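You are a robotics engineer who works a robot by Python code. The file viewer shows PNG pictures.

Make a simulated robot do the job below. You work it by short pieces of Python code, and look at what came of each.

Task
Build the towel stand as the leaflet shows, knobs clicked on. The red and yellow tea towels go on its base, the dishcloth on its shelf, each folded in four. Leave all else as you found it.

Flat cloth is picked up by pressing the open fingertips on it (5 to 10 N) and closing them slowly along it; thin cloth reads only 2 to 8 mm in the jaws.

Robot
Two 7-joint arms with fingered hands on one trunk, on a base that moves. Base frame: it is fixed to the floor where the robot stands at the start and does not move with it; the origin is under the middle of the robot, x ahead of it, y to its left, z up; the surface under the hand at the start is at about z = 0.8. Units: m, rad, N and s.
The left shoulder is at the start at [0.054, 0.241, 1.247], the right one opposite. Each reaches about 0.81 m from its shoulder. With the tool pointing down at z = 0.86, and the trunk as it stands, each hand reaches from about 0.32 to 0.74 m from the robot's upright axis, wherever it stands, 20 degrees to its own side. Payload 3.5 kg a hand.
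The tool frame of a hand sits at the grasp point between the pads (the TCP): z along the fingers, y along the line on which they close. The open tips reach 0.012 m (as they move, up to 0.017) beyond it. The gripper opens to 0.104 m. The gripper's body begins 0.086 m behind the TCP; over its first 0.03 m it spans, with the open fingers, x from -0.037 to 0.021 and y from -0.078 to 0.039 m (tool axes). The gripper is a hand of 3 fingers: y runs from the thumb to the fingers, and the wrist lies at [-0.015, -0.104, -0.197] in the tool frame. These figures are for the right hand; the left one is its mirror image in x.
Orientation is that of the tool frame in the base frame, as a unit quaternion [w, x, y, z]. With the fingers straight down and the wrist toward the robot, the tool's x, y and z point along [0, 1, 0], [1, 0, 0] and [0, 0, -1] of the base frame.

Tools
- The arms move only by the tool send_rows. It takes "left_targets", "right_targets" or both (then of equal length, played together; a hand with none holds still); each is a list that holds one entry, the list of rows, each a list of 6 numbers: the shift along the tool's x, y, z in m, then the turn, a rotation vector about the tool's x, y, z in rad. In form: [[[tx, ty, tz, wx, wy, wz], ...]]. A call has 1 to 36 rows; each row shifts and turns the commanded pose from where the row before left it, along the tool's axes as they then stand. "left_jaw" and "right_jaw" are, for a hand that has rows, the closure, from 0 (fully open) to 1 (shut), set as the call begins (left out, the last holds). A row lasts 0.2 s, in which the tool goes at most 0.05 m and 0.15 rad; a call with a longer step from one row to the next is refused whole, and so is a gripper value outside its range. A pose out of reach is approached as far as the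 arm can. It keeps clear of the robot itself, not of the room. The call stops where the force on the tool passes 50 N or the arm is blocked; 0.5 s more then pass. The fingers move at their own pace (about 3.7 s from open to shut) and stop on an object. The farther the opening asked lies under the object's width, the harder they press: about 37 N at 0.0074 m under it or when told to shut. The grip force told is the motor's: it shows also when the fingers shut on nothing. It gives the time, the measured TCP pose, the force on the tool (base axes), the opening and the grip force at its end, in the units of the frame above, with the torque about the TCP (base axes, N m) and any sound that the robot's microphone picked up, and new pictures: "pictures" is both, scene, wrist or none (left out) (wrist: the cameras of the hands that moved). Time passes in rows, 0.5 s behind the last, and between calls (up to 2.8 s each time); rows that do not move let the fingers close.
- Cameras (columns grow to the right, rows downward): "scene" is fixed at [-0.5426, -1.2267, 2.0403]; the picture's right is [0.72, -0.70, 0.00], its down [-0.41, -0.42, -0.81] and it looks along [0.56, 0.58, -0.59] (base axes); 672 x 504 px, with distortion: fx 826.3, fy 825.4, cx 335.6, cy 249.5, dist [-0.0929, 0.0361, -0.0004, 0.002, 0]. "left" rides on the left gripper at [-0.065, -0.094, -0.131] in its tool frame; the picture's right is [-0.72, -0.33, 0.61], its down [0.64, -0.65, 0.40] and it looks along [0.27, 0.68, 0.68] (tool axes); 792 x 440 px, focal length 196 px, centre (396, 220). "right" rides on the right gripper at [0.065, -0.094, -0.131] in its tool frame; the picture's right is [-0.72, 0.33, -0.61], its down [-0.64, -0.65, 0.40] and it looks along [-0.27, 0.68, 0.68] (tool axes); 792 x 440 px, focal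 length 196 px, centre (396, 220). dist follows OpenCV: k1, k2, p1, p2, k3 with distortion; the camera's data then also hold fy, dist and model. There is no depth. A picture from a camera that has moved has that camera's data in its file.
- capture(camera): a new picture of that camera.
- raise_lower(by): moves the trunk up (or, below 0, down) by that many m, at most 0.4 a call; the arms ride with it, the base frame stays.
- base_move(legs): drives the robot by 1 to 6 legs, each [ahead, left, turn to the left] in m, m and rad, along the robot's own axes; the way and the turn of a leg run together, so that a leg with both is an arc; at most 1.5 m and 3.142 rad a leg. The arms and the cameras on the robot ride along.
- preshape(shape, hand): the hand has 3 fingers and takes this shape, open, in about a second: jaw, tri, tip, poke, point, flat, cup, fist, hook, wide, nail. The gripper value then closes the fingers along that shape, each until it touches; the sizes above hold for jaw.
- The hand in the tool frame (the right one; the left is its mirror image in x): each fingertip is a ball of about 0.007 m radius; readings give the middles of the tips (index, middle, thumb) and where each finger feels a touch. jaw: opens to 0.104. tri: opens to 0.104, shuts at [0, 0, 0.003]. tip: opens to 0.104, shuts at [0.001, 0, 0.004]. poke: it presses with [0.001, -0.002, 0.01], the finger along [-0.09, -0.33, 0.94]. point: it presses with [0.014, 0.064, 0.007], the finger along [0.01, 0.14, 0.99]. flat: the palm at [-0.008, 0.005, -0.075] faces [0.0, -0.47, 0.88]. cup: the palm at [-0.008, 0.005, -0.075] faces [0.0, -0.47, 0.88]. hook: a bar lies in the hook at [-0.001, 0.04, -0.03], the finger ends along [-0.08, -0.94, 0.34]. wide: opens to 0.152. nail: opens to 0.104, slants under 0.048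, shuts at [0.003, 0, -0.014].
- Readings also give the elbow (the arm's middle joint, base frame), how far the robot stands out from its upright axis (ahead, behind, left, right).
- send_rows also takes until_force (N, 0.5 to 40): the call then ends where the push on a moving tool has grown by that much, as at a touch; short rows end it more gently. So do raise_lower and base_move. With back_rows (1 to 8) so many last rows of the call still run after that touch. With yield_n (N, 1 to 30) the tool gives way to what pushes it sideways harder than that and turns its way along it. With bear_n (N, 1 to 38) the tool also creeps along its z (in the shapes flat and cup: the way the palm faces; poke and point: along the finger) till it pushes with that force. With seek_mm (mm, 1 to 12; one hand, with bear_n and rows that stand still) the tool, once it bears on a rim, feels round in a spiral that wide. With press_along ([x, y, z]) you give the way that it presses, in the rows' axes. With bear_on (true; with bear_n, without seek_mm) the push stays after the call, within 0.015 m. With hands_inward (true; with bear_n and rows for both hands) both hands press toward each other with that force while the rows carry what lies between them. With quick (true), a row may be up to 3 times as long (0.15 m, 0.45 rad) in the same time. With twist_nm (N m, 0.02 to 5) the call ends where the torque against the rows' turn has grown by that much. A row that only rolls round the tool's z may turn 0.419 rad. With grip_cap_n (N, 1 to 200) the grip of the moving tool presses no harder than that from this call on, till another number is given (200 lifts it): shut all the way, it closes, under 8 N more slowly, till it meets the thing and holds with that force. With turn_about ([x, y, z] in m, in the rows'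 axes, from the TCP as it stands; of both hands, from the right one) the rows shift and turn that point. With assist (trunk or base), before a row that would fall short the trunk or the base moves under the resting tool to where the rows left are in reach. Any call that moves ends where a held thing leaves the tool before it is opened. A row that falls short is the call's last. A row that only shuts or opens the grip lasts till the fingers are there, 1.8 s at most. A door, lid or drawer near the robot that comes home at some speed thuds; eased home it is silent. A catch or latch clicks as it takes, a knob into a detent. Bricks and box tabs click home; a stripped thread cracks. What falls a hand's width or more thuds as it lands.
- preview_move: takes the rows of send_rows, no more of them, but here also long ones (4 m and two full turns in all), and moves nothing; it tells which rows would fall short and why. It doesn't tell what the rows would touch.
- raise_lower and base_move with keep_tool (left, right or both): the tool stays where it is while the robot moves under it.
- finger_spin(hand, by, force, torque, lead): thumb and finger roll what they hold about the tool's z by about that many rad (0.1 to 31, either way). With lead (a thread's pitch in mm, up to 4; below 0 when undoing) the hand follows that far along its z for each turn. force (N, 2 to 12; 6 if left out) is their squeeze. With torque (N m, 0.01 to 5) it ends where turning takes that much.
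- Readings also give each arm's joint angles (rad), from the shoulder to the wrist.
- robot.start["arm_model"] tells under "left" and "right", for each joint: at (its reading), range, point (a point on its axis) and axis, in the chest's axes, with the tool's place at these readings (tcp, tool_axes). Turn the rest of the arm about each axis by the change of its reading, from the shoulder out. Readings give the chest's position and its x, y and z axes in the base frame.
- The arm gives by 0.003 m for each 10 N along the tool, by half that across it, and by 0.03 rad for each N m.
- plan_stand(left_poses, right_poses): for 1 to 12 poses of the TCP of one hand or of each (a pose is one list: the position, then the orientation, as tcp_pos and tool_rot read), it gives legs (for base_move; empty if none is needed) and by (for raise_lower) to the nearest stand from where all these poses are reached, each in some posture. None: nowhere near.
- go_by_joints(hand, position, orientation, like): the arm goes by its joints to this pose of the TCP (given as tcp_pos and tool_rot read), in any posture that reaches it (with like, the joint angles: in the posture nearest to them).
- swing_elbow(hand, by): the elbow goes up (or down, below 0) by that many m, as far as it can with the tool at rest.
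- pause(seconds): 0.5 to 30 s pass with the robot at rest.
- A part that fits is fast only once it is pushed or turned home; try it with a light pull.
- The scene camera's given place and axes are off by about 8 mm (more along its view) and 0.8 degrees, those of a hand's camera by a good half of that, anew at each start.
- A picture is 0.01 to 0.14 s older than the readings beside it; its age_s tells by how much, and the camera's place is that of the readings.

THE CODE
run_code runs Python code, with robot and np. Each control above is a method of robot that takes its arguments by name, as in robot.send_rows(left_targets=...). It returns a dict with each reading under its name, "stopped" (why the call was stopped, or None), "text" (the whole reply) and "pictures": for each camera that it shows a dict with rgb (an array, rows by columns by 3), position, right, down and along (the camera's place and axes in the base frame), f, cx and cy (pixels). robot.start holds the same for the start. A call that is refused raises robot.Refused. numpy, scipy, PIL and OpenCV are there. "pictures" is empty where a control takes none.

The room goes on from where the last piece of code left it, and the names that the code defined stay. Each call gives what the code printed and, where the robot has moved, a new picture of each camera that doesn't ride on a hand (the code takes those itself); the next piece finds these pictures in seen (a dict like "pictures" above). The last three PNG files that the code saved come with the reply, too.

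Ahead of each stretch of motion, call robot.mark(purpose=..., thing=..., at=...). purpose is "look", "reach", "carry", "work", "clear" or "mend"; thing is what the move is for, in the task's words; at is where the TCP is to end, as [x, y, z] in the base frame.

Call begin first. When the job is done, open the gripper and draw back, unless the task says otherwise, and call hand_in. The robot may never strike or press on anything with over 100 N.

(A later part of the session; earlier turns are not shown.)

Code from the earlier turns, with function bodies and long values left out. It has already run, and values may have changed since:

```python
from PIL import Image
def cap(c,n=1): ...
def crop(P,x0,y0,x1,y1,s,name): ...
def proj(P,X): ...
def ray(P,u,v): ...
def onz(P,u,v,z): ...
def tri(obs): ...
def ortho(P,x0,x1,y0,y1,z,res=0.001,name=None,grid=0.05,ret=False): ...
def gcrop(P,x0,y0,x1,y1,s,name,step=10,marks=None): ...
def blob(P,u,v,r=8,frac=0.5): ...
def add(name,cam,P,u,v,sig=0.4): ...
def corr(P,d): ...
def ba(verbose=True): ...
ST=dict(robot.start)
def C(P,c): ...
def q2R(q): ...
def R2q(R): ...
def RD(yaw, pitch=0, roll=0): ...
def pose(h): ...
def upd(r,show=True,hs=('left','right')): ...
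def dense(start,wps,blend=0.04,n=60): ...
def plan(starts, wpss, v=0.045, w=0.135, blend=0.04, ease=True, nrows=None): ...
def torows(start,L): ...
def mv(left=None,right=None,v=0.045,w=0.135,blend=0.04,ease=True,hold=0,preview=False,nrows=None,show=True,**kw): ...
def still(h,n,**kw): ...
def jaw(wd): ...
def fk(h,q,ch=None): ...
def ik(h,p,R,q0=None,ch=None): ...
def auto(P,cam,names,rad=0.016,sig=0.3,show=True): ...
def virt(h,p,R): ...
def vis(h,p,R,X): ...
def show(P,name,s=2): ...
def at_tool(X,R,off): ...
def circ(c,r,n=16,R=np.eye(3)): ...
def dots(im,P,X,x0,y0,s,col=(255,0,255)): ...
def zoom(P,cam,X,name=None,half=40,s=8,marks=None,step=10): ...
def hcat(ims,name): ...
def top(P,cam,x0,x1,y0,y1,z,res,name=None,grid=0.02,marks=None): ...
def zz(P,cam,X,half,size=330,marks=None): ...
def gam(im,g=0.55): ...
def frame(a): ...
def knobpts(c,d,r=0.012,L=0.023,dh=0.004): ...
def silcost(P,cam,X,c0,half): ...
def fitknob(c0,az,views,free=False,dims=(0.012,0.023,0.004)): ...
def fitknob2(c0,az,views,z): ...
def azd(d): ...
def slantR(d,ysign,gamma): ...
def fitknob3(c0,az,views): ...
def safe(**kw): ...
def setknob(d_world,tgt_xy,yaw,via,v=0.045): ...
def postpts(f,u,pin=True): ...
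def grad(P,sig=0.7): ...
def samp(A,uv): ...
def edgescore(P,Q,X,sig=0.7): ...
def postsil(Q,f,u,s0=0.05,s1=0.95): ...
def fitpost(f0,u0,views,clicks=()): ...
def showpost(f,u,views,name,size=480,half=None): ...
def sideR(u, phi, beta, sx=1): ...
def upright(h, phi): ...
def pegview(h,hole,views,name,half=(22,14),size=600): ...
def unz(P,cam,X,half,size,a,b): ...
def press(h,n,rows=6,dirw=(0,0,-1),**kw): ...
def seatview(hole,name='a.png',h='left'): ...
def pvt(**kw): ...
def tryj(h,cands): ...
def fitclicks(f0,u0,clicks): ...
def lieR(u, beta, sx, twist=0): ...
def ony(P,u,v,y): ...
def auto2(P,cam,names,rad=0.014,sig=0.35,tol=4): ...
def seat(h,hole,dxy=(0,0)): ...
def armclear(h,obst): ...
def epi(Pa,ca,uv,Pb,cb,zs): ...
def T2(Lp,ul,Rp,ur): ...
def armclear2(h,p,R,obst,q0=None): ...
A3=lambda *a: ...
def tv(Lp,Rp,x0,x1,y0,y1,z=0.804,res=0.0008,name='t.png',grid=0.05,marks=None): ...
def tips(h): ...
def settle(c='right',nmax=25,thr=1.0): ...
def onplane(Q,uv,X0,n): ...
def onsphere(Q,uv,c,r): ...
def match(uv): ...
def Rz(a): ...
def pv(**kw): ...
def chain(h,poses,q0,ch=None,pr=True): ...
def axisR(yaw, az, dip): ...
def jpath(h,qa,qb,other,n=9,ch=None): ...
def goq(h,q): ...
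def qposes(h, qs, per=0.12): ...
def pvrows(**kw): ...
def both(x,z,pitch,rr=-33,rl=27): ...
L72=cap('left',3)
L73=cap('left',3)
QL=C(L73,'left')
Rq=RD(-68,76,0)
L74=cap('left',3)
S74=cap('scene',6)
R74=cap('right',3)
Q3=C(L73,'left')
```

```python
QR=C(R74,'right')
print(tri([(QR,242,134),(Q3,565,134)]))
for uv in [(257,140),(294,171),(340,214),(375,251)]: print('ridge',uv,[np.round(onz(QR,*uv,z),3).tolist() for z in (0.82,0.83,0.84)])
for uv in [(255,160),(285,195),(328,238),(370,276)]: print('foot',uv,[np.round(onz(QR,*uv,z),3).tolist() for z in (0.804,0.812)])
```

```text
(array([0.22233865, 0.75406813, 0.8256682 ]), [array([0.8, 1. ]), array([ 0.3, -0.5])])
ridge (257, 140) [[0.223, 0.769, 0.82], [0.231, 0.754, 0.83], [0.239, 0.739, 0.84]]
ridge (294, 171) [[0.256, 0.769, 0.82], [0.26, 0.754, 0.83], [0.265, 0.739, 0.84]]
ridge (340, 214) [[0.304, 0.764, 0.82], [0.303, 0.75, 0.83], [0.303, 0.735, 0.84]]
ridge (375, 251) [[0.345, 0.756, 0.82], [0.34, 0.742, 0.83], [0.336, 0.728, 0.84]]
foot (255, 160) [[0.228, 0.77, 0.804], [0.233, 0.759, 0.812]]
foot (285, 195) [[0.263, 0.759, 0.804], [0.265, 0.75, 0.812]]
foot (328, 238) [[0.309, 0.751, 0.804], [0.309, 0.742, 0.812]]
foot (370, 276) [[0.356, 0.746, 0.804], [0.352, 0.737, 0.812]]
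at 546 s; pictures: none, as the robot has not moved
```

```python
robot.mark(purpose='mend',thing='yellow tea towel, crease',at=[0.245,0.76,0.818])
W=[(A3(0.33,1.03,0.87),RD(-70,50,0)),(A3(0.27,0.92,0.905),RD(-80,20,0)),(A3(0.245,0.765,0.87),RD(-89,0,0)),(A3(0.245,0.76,0.819),RD(-89,0,0))]
r=safe(left=W,v=0.04,blend=0.025,left_jaw=jaw(0.04))
still('left',3,bear_n=5)
still('left',7,bear_n=5,left_jaw=1.0)
print(ST['left_fingertips'])
L75=cap('left',2); R75=cap('right',2)
Image.fromarray(np.vstack([L75['rgb'],R75['rgb']])).resize((1188,1320)).save('a.png')
```

```text
t 549.0 stopped: None
  left [0.2466 0.7598 0.8184] yaw -88.9 z [ 0.    0.01 -1.  ] F [1.5, 0.7, -0.5] w 0.0407 g 0.1
  | left joints allow a turn about the tool's z of: [1.92, -1.396]
t 550.0 stopped: None
  left [0.2464 0.76   0.8135] yaw -88.9 z [ 0.    0.01 -1.  ] F [1.2, 0.5, 3.7] w 0.0407 g 0.1
  | left_mean force: [1.63, 0.39, 0.16] | right_mean force: [0.43, 1.55, -0.23] | left joints allow a turn about the tool's z of: [1.92, -1.396]
t 553.6 stopped: None
  left [0.247  0.76   0.8137] yaw -88.9 z [ 0.  0. -1.] F [1.9, 0.8, 4.6] w 0.0 g 27.9
  | left_mean force: [1.91, 1.21, 4.22] | right_mean force: [0.16, 1.53, -0.25] | left joints allow a turn about the tool's z of: [1.92, -1.396]
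[[-0.0073, 0.0026, 0.0038], [0.0103, 0.0009, 0.003], [-0.0003, -0.0086, 0.0025]]
at 554 s; pictures: scene, a.png
```

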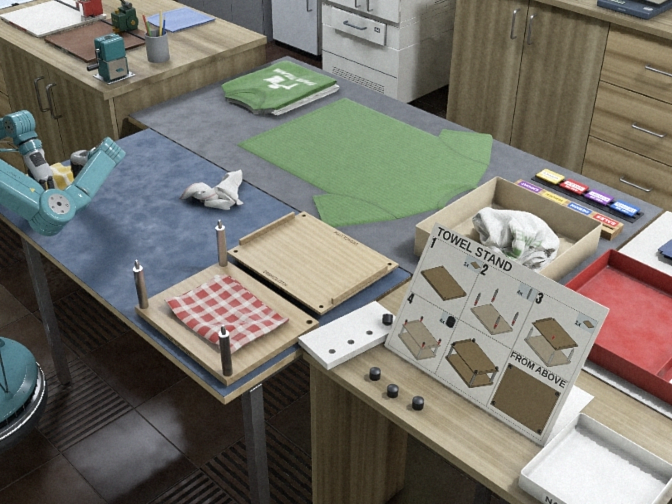

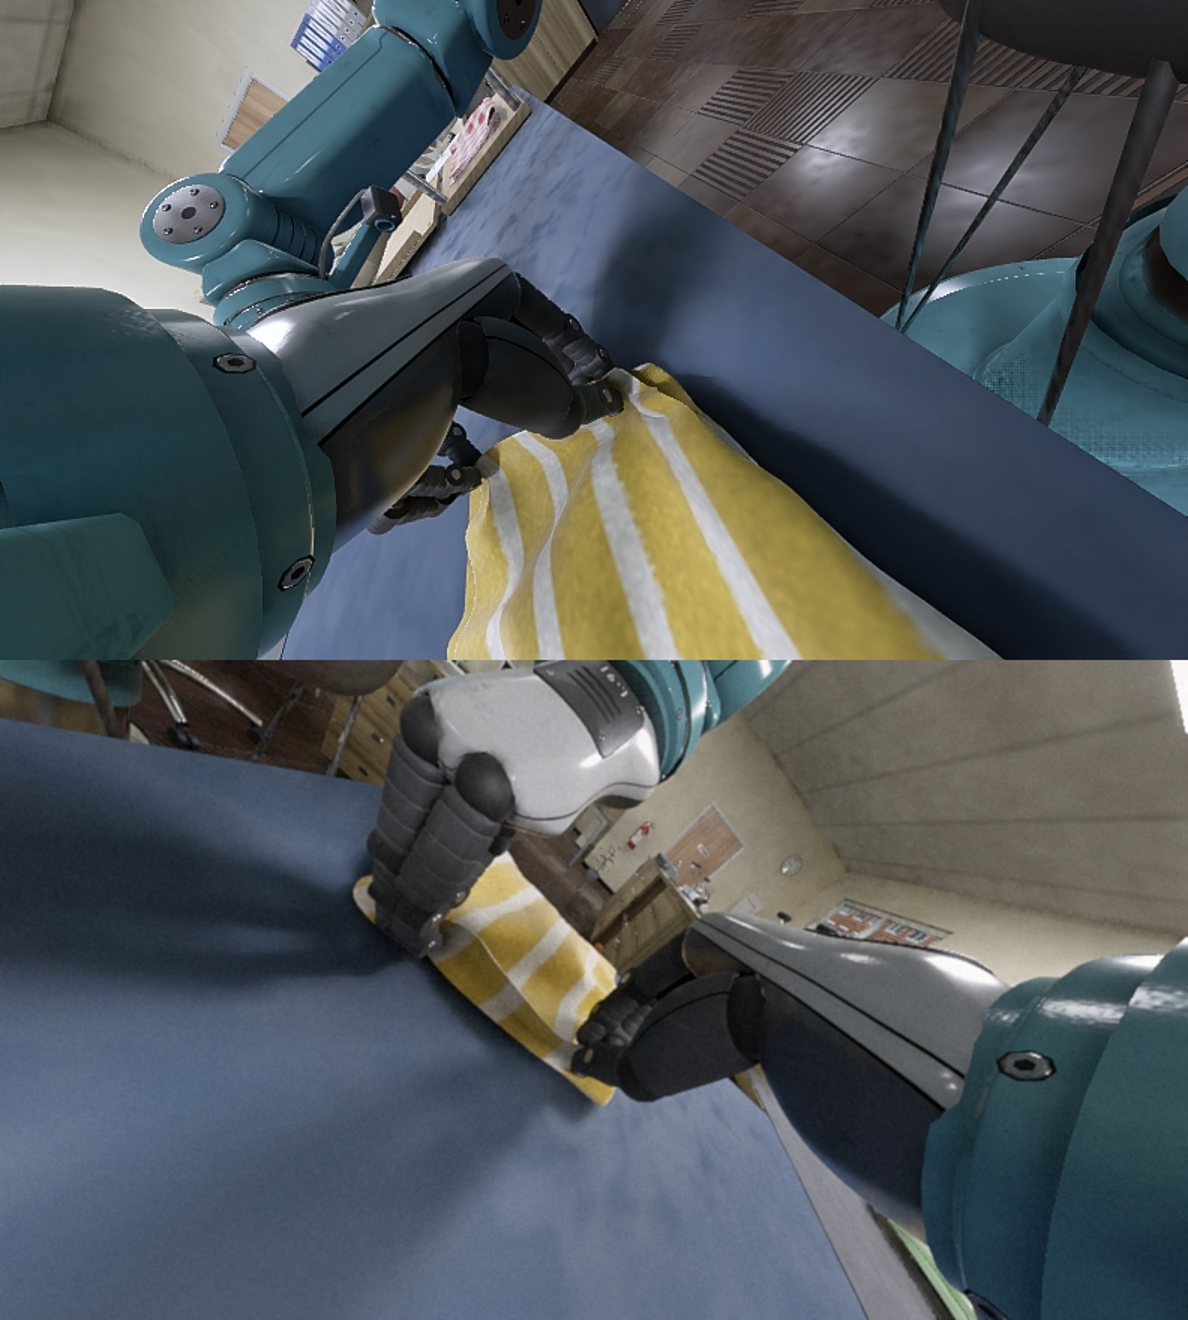

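```python
robot.mark(purpose='mend',thing='yellow tea towel (lay anew)',at=[0.361,0.757,0.828])
path=[(0.80,0.93,0,16),(0.92,1.06,4,14),(1.03,1.05,6,16),(1.02,0.98,4,16)]
WL=[(A3(0.2465,y,z-0.004),RD(-89,a,0)) for y,z,a,b in path]; WR=[(A3(0.361,y,z),RD(91,b,0)) for y,z,a,b in path]
print(pv(left=WL,right=WR))
r=safe(left=WL,right=WR,v=0.033)
settle('right',20); L76=cap('left',3); R76=cap('right',3); S76=cap('scene',3)
Image.fromarray(np.vstack([L76['rgb'],R76['rgb']])).resize((1188,1320)).save('a.png'); gcrop(S76,0,50,120,220,6,'c.png',10)
```

```text
OK
t 557.4 stopped: None
  left [0.2461 1.0204 0.9731] yaw -88.6 z [-0.   -0.07 -1.  ] F [1.6, 0.9, -0.7] w 0.0 g 28.2
  right [0.3612 1.021  0.98  ] yaw 91.2 z [ 0.    0.28 -0.96] F [0.0, 0.7, 0.1] w 0.0 g 27.6
  | left joints allow a turn about the tool's z of: [3.142, -0.524] | right joints allow a turn about the tool's z of: [2.443, -1.047]
settled after 8 t None 0
at 560 s; pictures: scene, a.png, c.png
```

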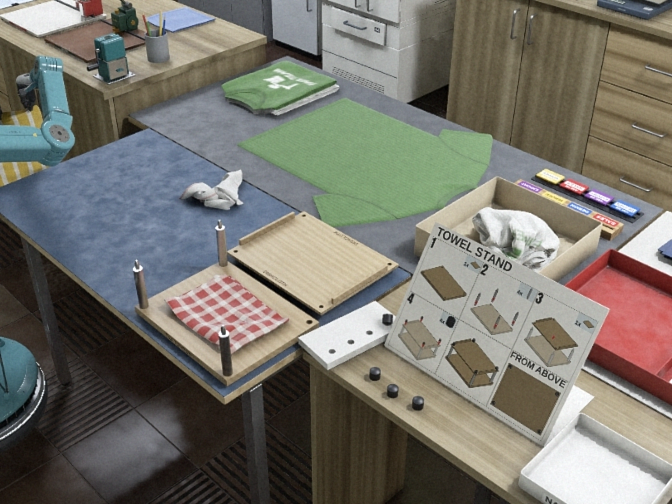

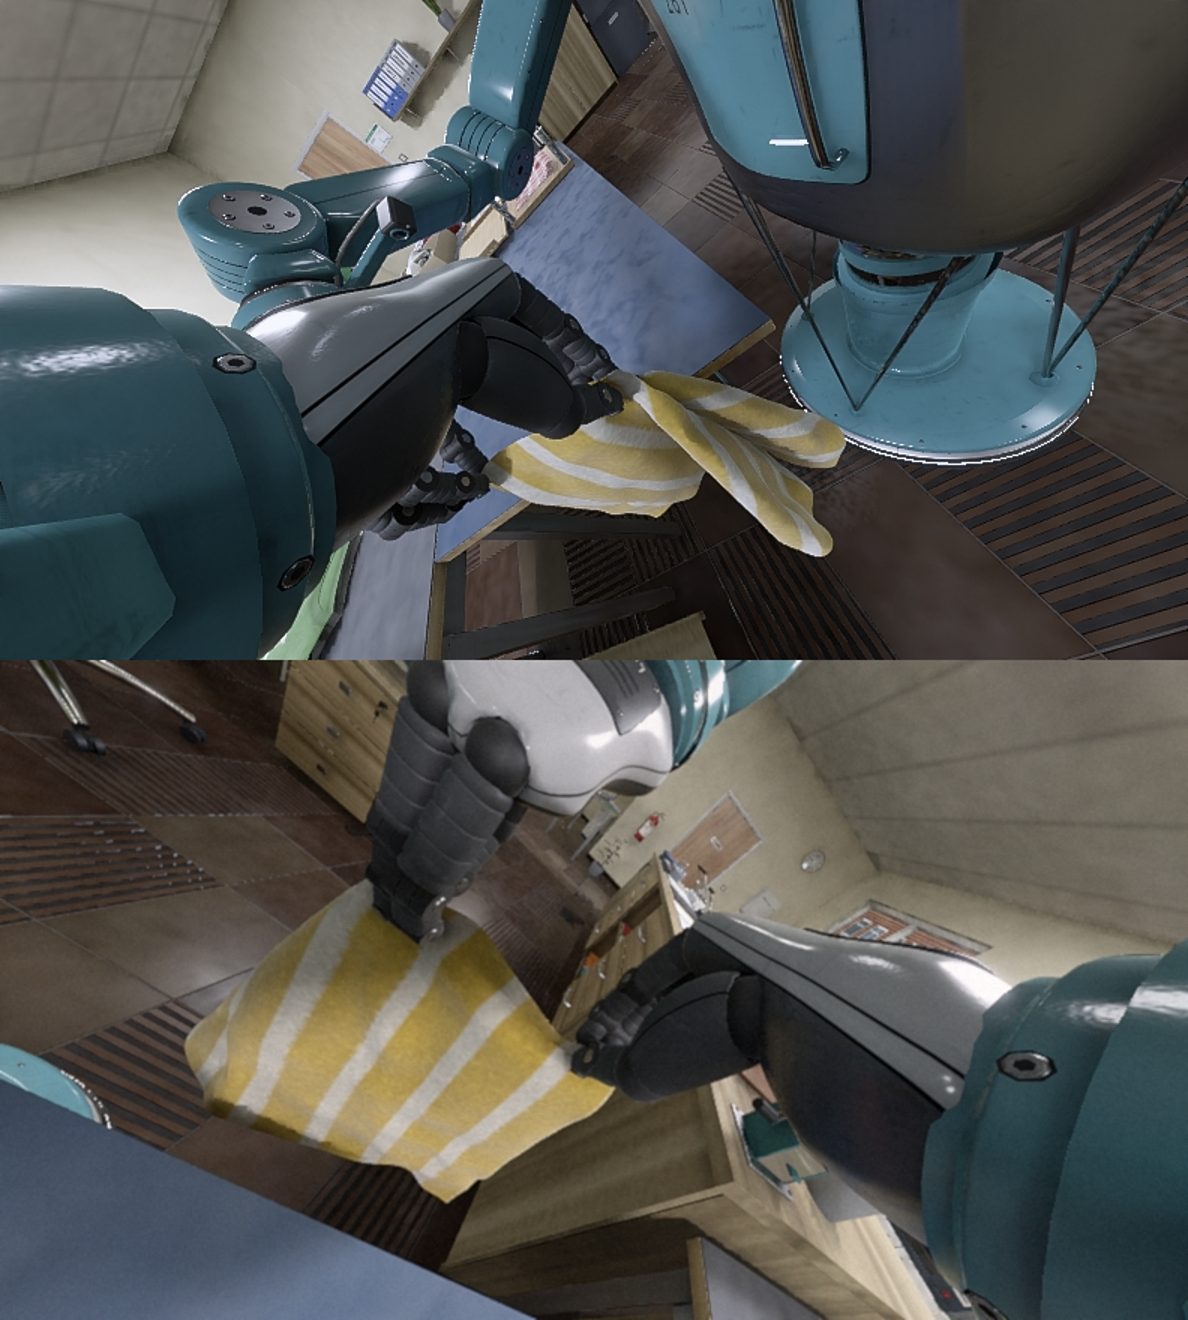

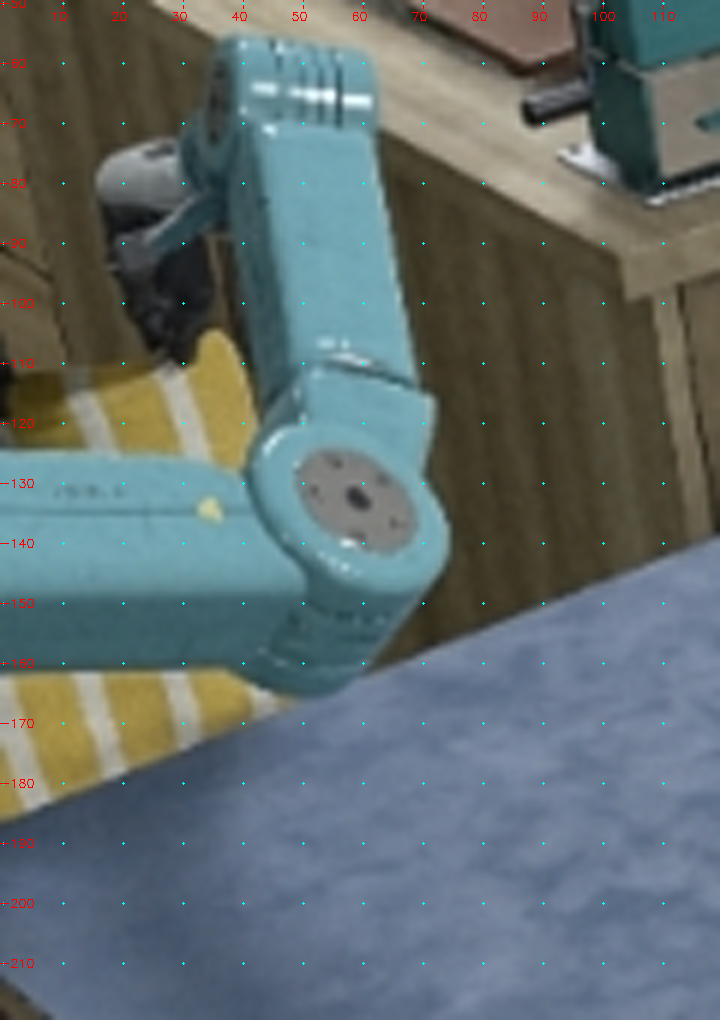

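```python
QL=C(L76,'left'); QR=C(R76,'right'); pr=pose('right')[0]
gcrop(L76,310,230,580,380,5,'a.png',20); gcrop(R76,110,130,420,380,4,'b.png',20)
print('C3',onsphere(QL,(440,343),pr,0.232)[1],onsphere(QL,(440,343),pr,0.24)[1])
print('C4',onsphere(QR,(297,361),pr,0.228)[1],onsphere(QR,(297,361),pr,0.236)[1])
```

```text
C3 [0.35  1.038 0.749] [0.354 1.036 0.741]
C4 [0.396 1.003 0.755] [0.398 1.006 0.747]
at 560 s; pictures: a.png, b.png
```

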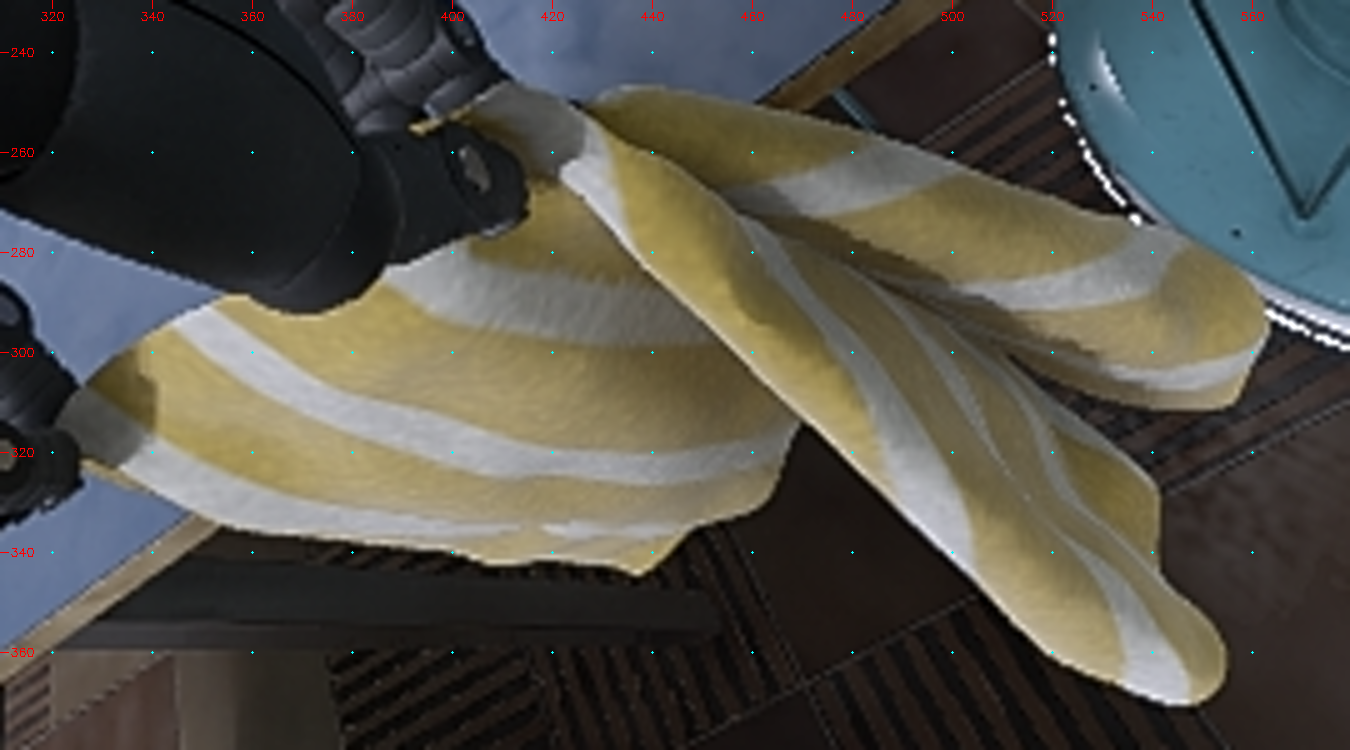

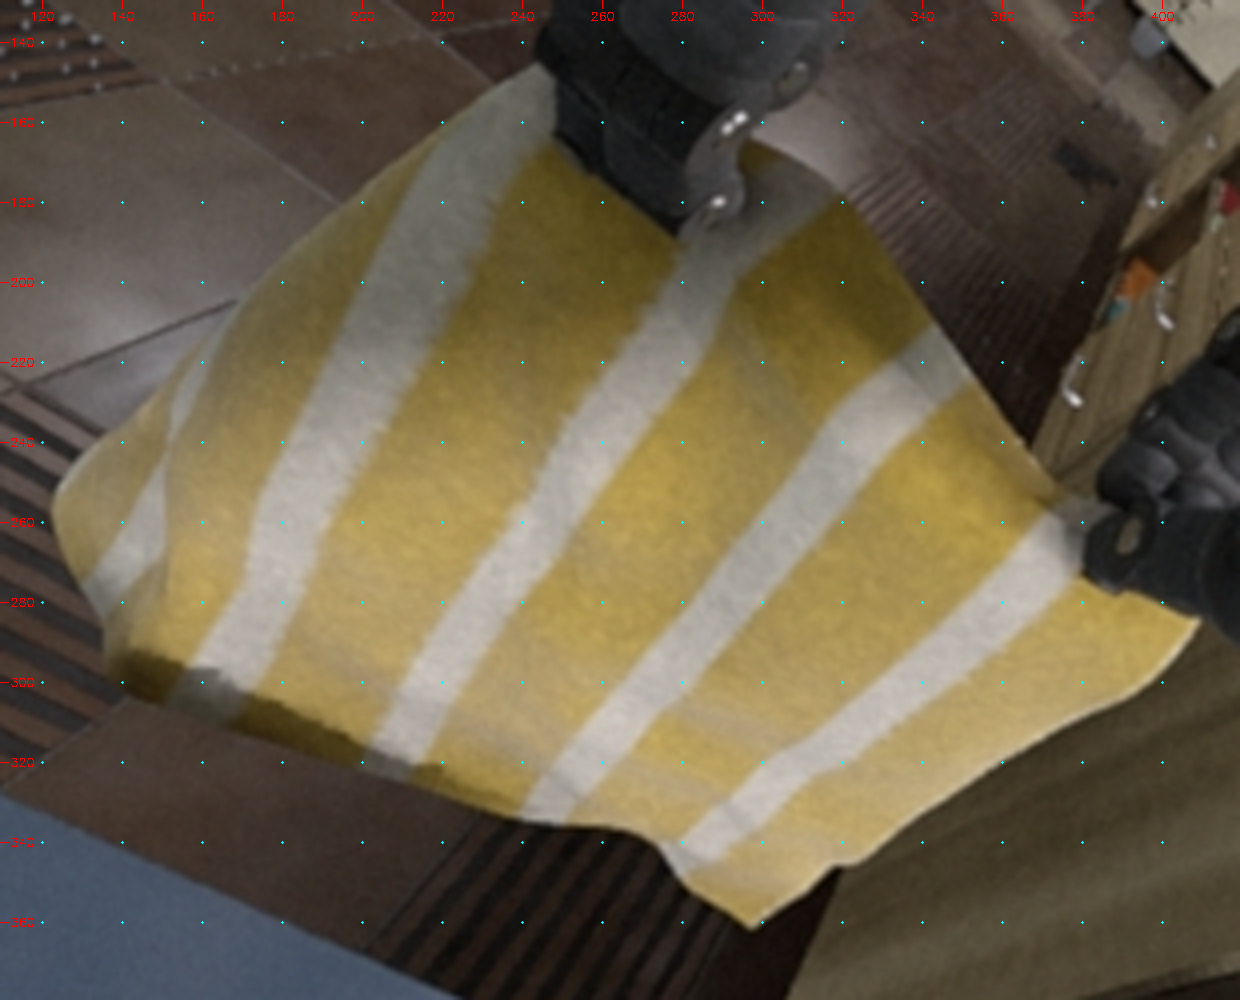

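```python
path=[(0.945,0.97,2,16),(0.86,0.905,-4,18),(0.79,0.85,-8,20),(0.762,0.829,-8,20)]
WL=[(A3(0.2465,y,z+(0.004 if z<0.84 else -0.002)),RD(-89,a,0)) for y,z,a,b in path]; WR=[(A3(0.361,y,z),RD(91,b,0)) for y,z,a,b in path]
r=safe(left=WL,right=WR,v=0.025)
still('left',1,left_jaw=jaw(0.034))
robot.mark(purpose='mend',thing='yellow tea towel, the two far corners',at=[0.37,0.965,0.80])
W=[(A3(0.247,0.775,0.885),RD(-88,-5,0)),(A3(0.31,0.92,0.885),RD(-70,8,0))]
r=safe(left=W,v=0.04)
L77=cap('left',3); R77=cap('right',2); S77=cap('scene',4)
show(L77,'a.png',2); top(L77,'left',0.15,0.47,0.72,1.02,0.806,0.0004,'b.png',0.02); gcrop(S77,0,130,110,220,8,'c.png')
```

```text
t 563.4 stopped: None
  left [0.2463 0.7618 0.833 ] yaw -89.2 z [-0.    0.14 -0.99] F [2.2, 0.4, -0.2] w 0.0 g 28.3
  right [0.3601 0.7609 0.8301] yaw 90.7 z [-0.01  0.34 -0.94] F [-0.8, 1.6, 0.2] w 0.0 g 27.9
  | left joints allow a turn about the tool's z of: [1.571, -1.396] | right joints allow a turn about the tool's z of: [1.571, -2.269]
t 564.9 stopped: None
  left [0.2462 0.762  0.8333] yaw -89.2 z [-0.    0.14 -0.99] F [2.0, 0.2, -0.1] w 0.0341 g 0.0
  | left_mean force: [2.16, 0.18, -0.18] | right_mean force: [0.19, 1.2, 0.19] | left joints allow a turn about the tool's z of: [1.571, -1.396]
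t 566.9 stopped: None
  left [0.3102 0.92   0.8853] yaw -70.0 z [ 0.05 -0.13 -0.99] F [1.1, 0.1, -0.9] w 0.0339 g 0.0
  | left joints allow a turn about the tool's z of: [3.316, -1.396]
at 567 s; pictures: scene, a.png, b.png, c.png
```

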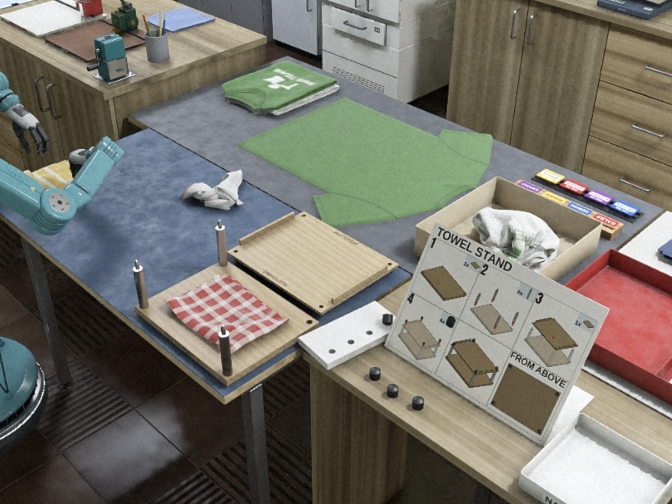

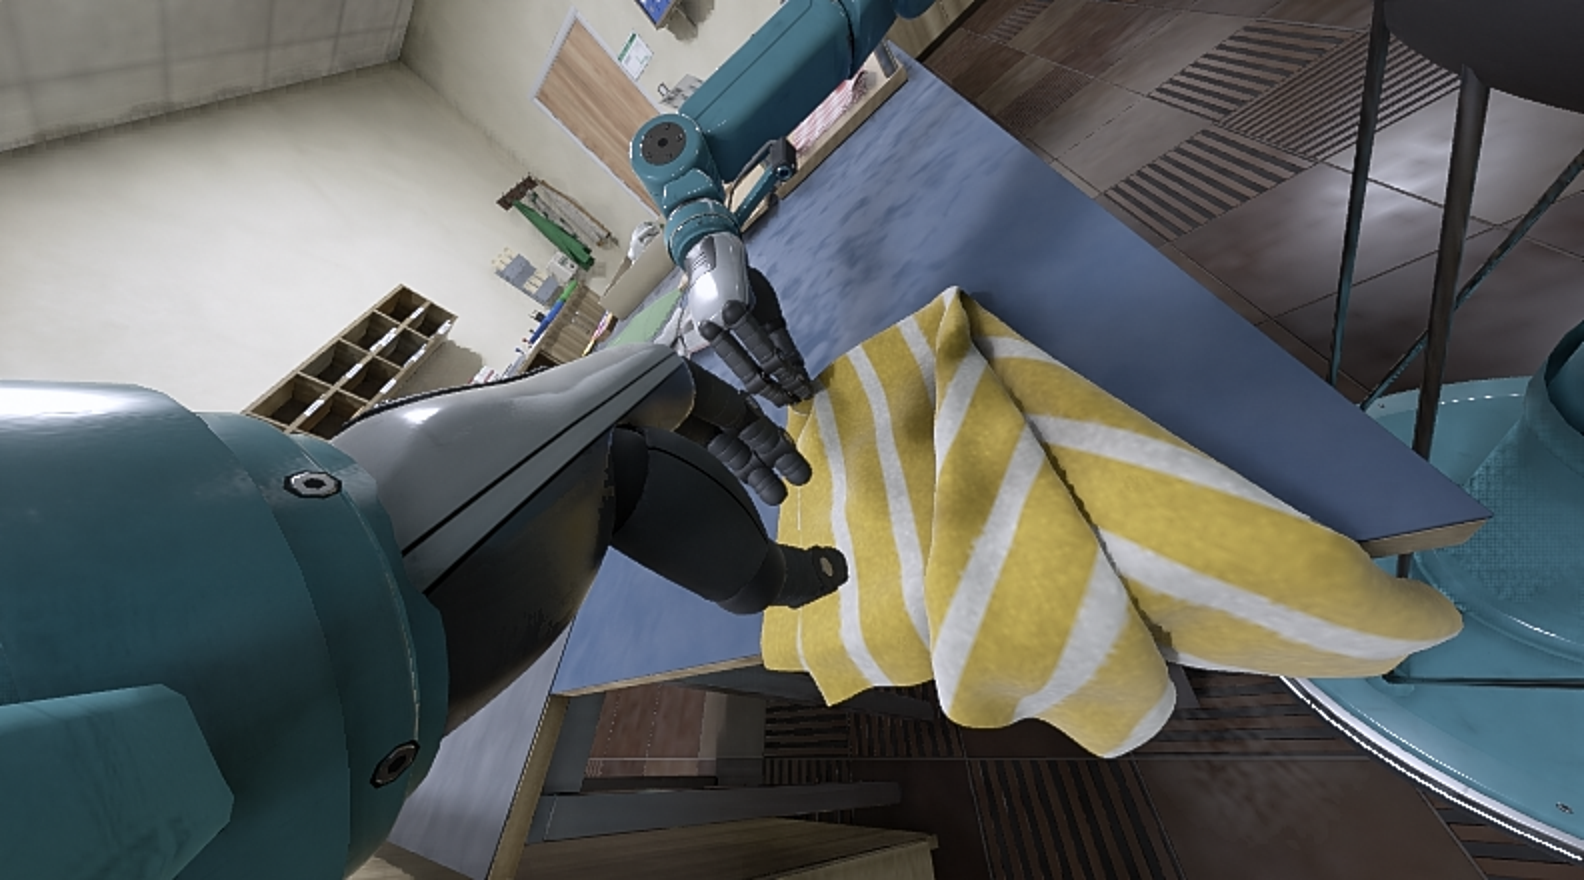

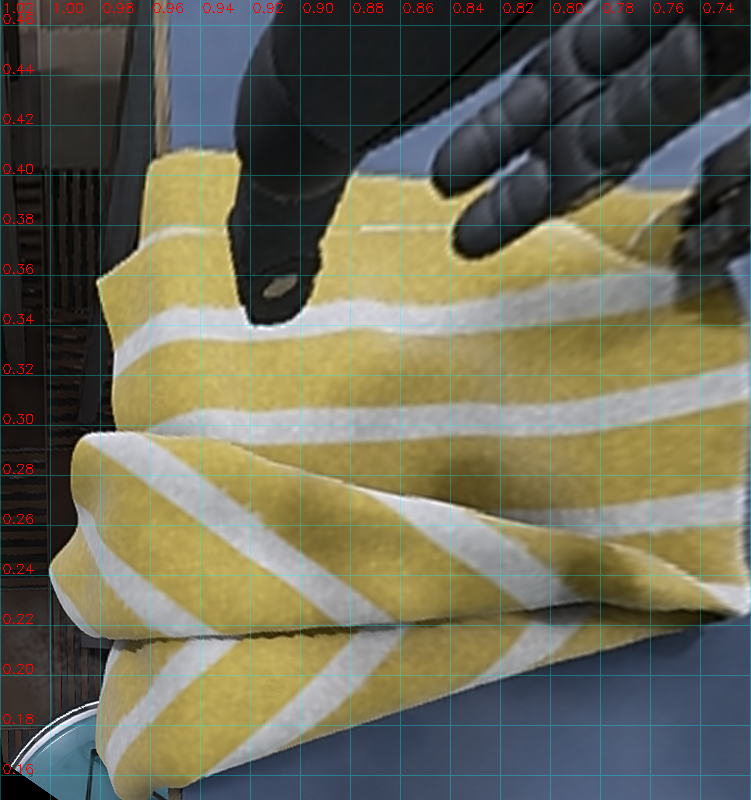

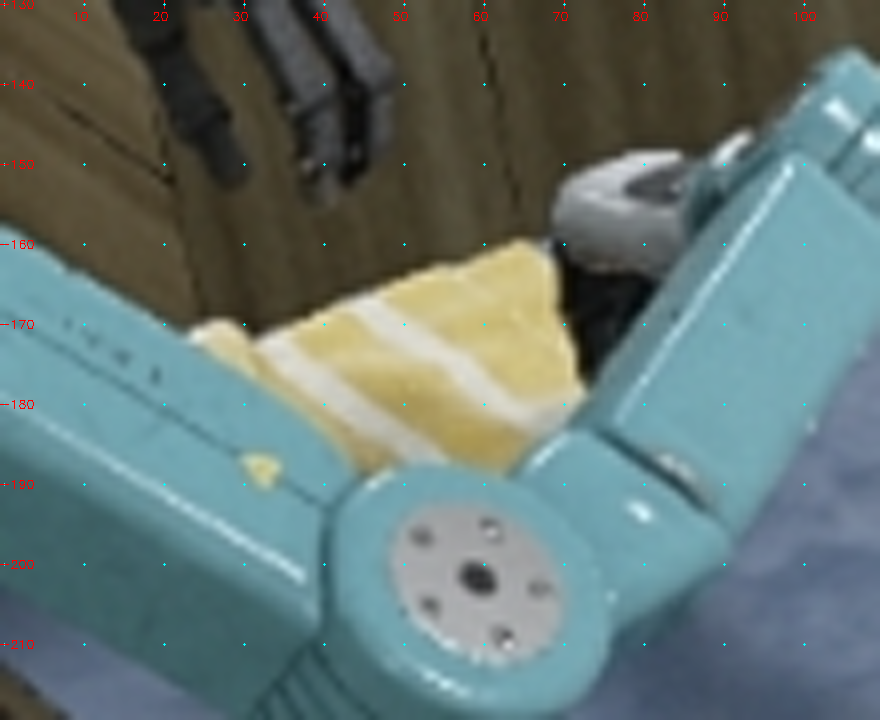

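```python
robot.mark(purpose='mend',thing='yellow tea towel, upper corner',at=[0.362,0.977,0.80])
Rq=RD(-68,74,0)
r=safe(left=[(A3(0.335,1.02,0.86),RD(-68,45,0)),(A3(0.348,1.012,0.787),Rq)],left_jaw=jaw(0.06))
L78=cap('left',3); gcrop(L78,360,190,540,330,6,'b.png'); print(tips('left'))
gcrop(L77,360,300,500,380,8,'a.png')
```

```text
t 569.4 stopped: None
  left [0.3478 1.0118 0.7875] yaw -69.3 z [ 0.36 -0.89 -0.28] F [-2.8, 2.3, -3.8] w 0.0605 g 0.1
  | left joints allow a turn about the tool's z of: [1.222, -2.094]
[array([0.34718344, 0.99675082, 0.82149753]), array([0.36320097, 1.0024834 , 0.82192922]), array([0.34498367, 1.01940945, 0.75050318])]
at 569 s; pictures: scene, b.png, a.png
```

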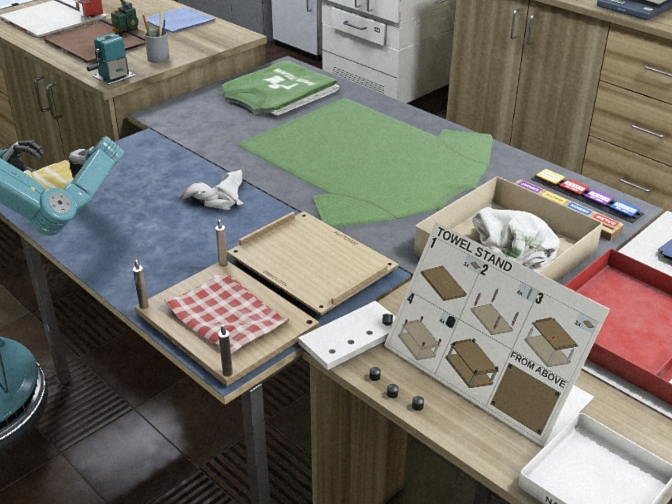

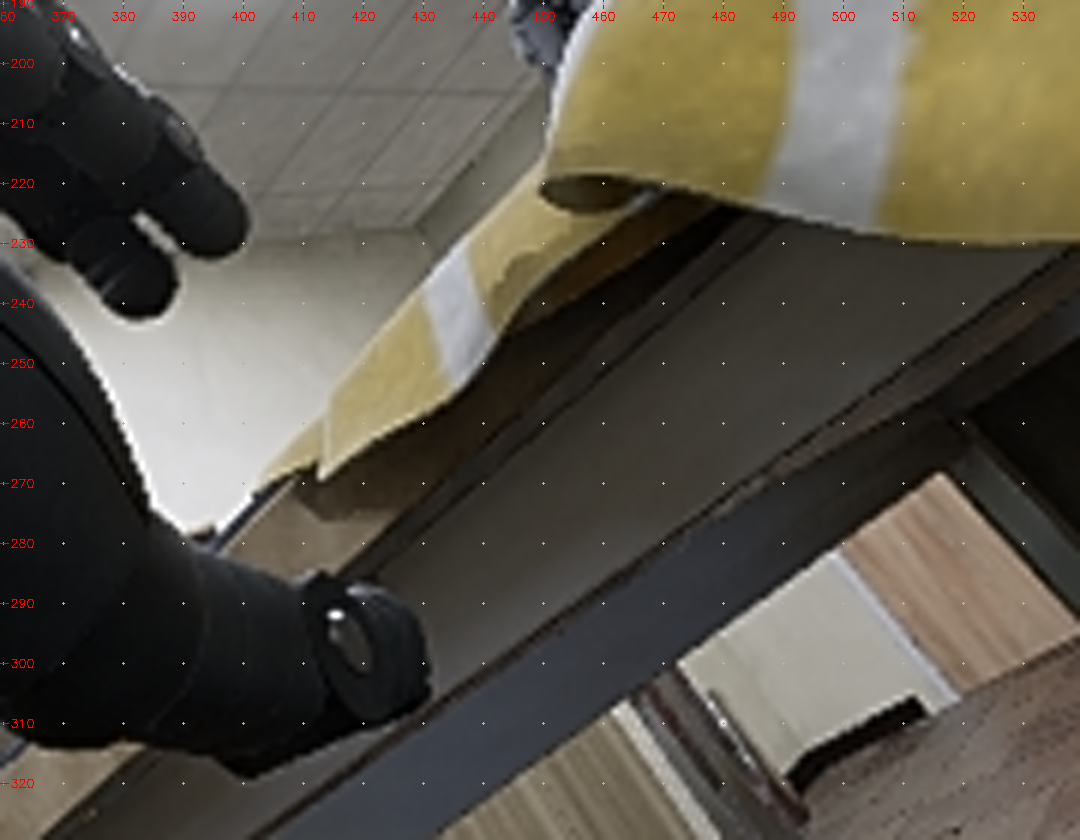

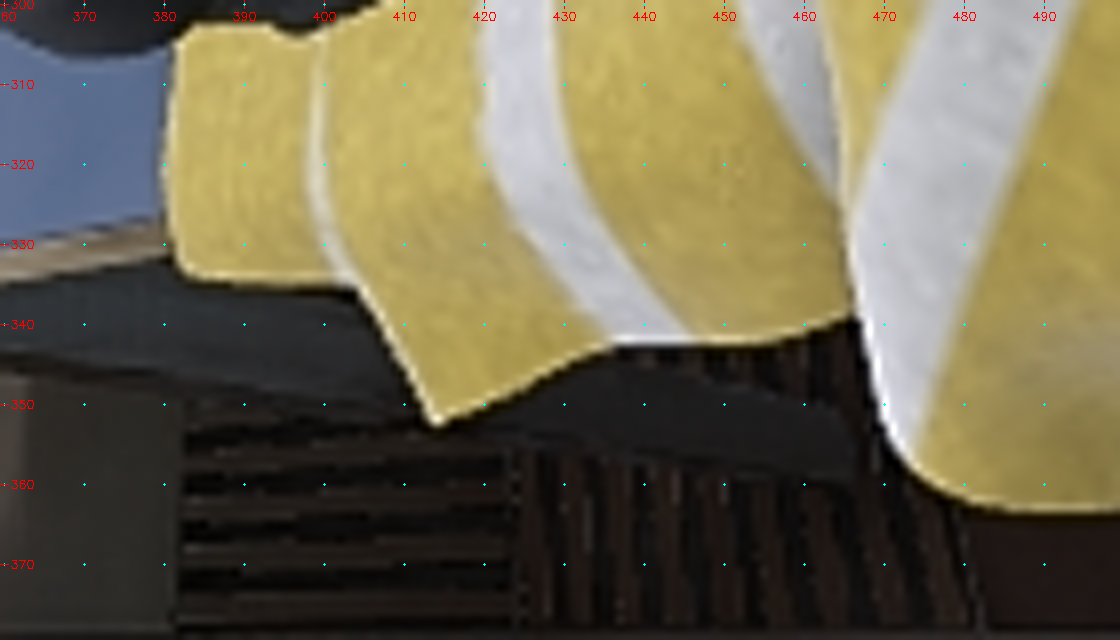

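```python
Q7=C(L77,'left'); Q8=C(L78,'left')
for nm,a,b in [('C3',(414,352.5),(412.5,269.5)),('stripe end',(441,342.5),(438.5,250.5)),('C4',(382,333),(402,270)),('C4 edge',(403,335.5),(412,266.5)),('lobe',(476,359),(449.5,221))]:
    X,e=tri([(Q7,*a),(Q8,*b)]); print(nm,np.round(X,3),e)
```

```text
C3 [0.374 0.979 0.783] [array([ 0.2, -0.3]), array([-0.4,  0.1])]
stripe end [0.339 0.971 0.78 ] [array([ 0.3, -0.3]), array([-0.4,  0.1])]
C4 [0.411 0.958 0.799] [array([ 0.5, -0.6]), array([-0.7,  0.1])]
C4 edge [0.386 0.963 0.79 ] [array([-0.6,  0.7]), array([ 0.9, -0.2])]
lobe [0.301 0.987 0.786] [array([-0.1,  0.1]), array([ 0.2, -0.1])]
at 569 s; pictures: none, as the robot has not moved
```

```python
robot.mark(purpose='mend',thing='yellow tea towel, upper corner',at=[0.375,0.951,0.781])
r=safe(left=[(A3(0.343,0.975,0.795),Rq),(A3(0.341,0.951,0.792),Rq)],v=0.025,blend=0.01)
r=mv(left=[(A3(0.341,0.951,0.774),Rq)],nrows=6,ease=False,until_force=3)
print(tips('left'))
L79=cap('left',2); gcrop(L79,340,170,520,330,6,'b.png')
```

```text
t 570.6 stopped: None
  left [0.3411 0.9504 0.7921] yaw -67.5 z [ 0.36 -0.89 -0.27] F [-2.9, 2.3, -4.7] w 0.0605 g 0.0
  | left joints allow a turn about the tool's z of: [1.396, -2.094]
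t 572.3 stopped: None
  left [0.3411 0.9518 0.7738] yaw -67.8 z [ 0.36 -0.89 -0.27] F [-2.7, 2.5, -2.9] w 0.0607 g 0.0
  | left joints allow a turn about the tool's z of: [1.396, -2.094]
[array([0.34070063, 0.93689151, 0.8078627 ]), array([0.35672249, 0.94262019, 0.8081661 ]), array([0.33804455, 0.95925766, 0.73679125])]
at 572 s; pictures: scene, b.png
```

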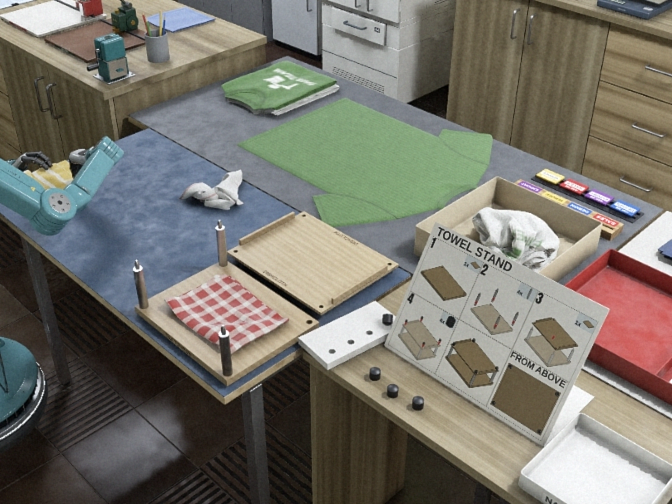

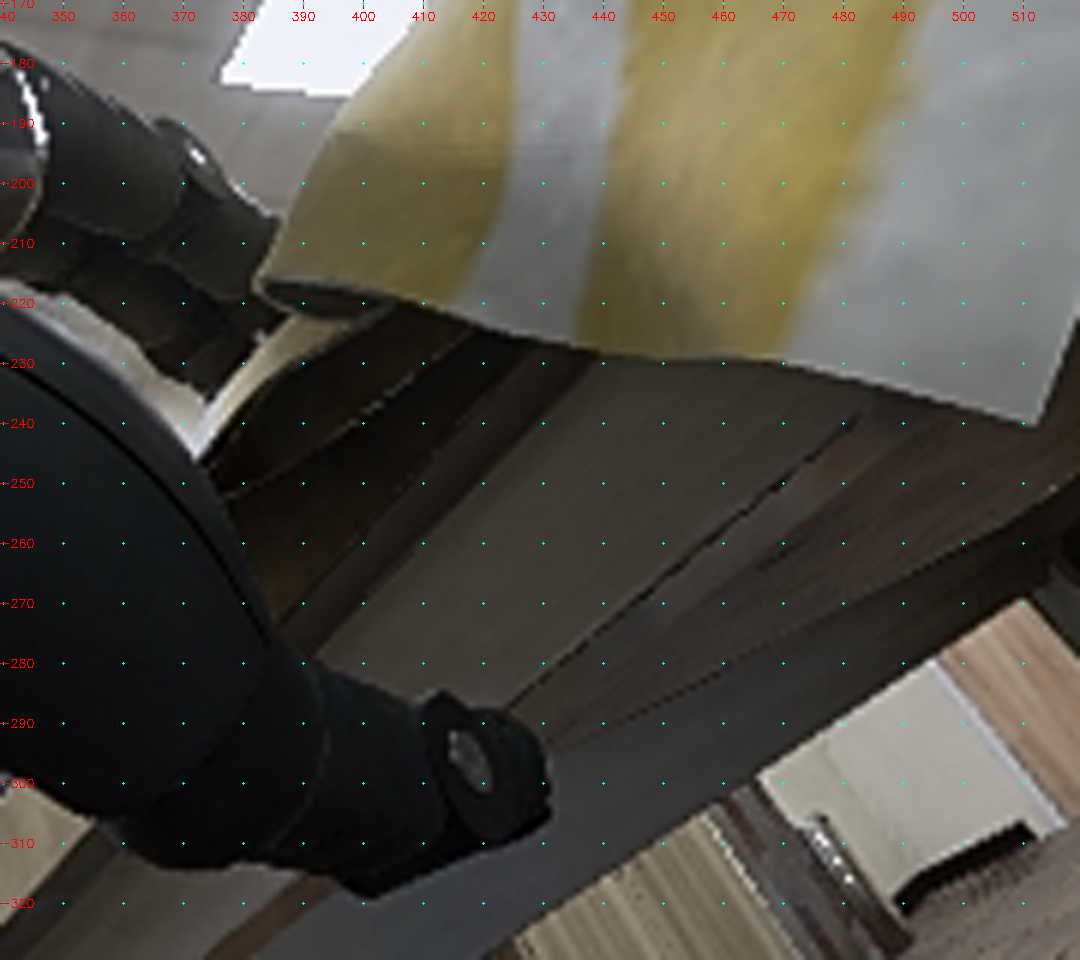

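```python
p=pose('left')[0]
r=mv(left=[(p+A3(0.034,0,0.0003),Rq)],nrows=6)
r=safe(left=[(p+A3(0.034,0.002,0.018),Rq),(A3(0.372,1.005,0.792),Rq)],v=0.025,blend=0.006)
L80=cap('left',3); S80=cap('scene',4); gcrop(L80,360,190,540,330,6,'b.png'); gcrop(S80,0,130,110,220,8,'c.png')
Q0=C(L80,'left'); print(proj(Q0,A3(0.411,0.958,0.799))[0],proj(Q0,A3(0.408,0.979,0.783))[0])
```

```text
t 573.9 stopped: None
  left [0.3745 0.9517 0.7743] yaw -66.9 z [ 0.36 -0.89 -0.28] F [-3.5, 2.4, -4.1] w 0.0607 g 0.1
  | left joints allow a turn about the tool's z of: [1.222, -2.094]
t 575.9 stopped: None
  left [0.3722 1.0053 0.7923] yaw -68.0 z [ 0.36 -0.89 -0.27] F [-2.6, 2.7, -4.1] w 0.0605 g 0.0
  | left joints allow a turn about the tool's z of: [1.222, -2.094]
[[409.62893697 264.01070906]] [[405.29602428 279.52979202]]
at 576 s; pictures: scene, b.png, c.png
```

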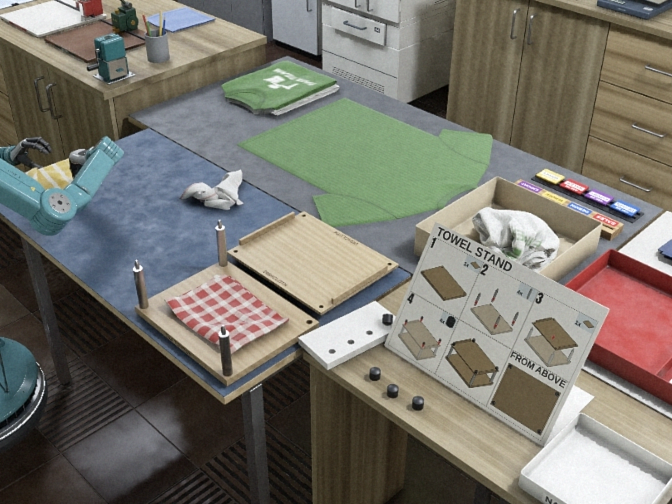

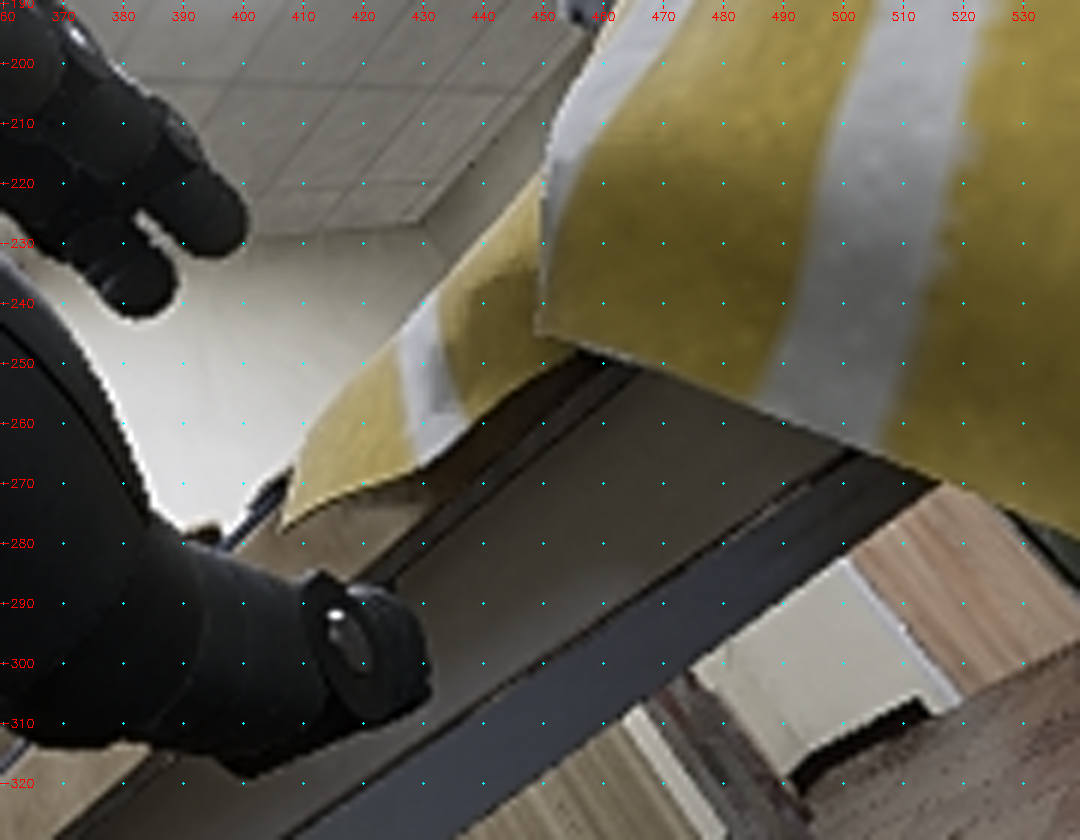

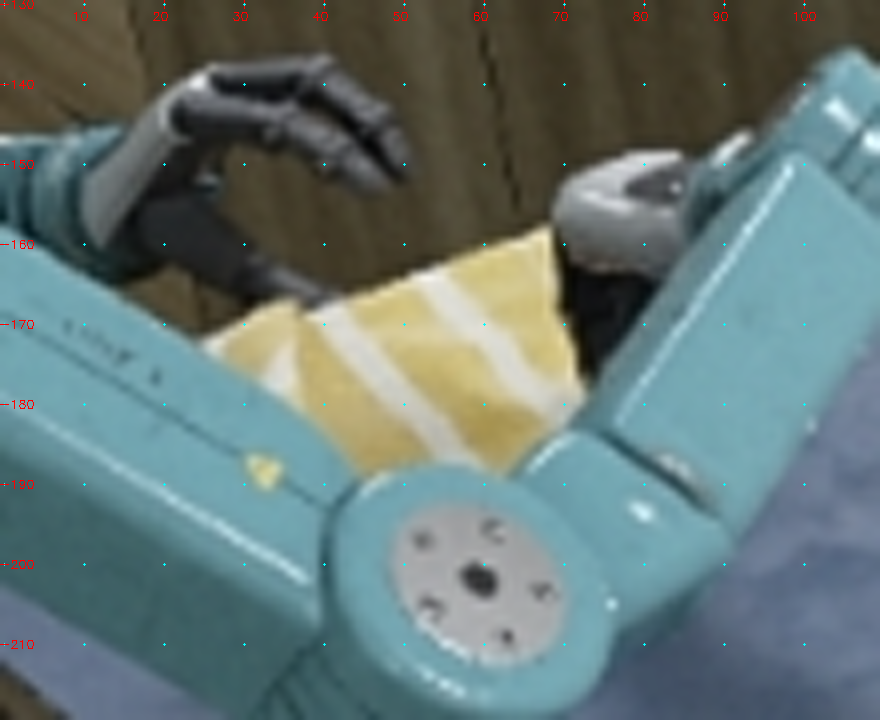

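```python
L80=cap('left',6); im=dict(L80); im['rgb']=np.clip((L80['rgb']/255.)**0.55*255,0,255).astype(np.uint8)
gcrop(im,380,235,470,300,12,'b.png')
for uv in [(401,274),(404,270),(408,267),(406.5,277.5),(434,264)]: print(uv,[np.round(ony(Q0,*uv,y),3).tolist() for y in (0.949,0.957,0.975)])
R80=cap('right',3); gcrop(R80,330,150,450,310,6,'a.png')
```

```text
(401, 274) [[0.442, 0.949, 0.801], [0.433, 0.957, 0.798], [0.414, 0.975, 0.792]]
(404, 270) [[0.433, 0.949, 0.802], [0.425, 0.957, 0.799], [0.407, 0.975, 0.793]]
(408, 267) [[0.425, 0.949, 0.801], [0.417, 0.957, 0.798], [0.399, 0.975, 0.792]]
(406.5, 277.5) [[0.436, 0.949, 0.793], [0.428, 0.957, 0.791], [0.409, 0.975, 0.785]]
(434, 264) [[0.388, 0.949, 0.782], [0.382, 0.957, 0.78], [0.368, 0.975, 0.776]]
at 576 s; pictures: b.png, a.png
```

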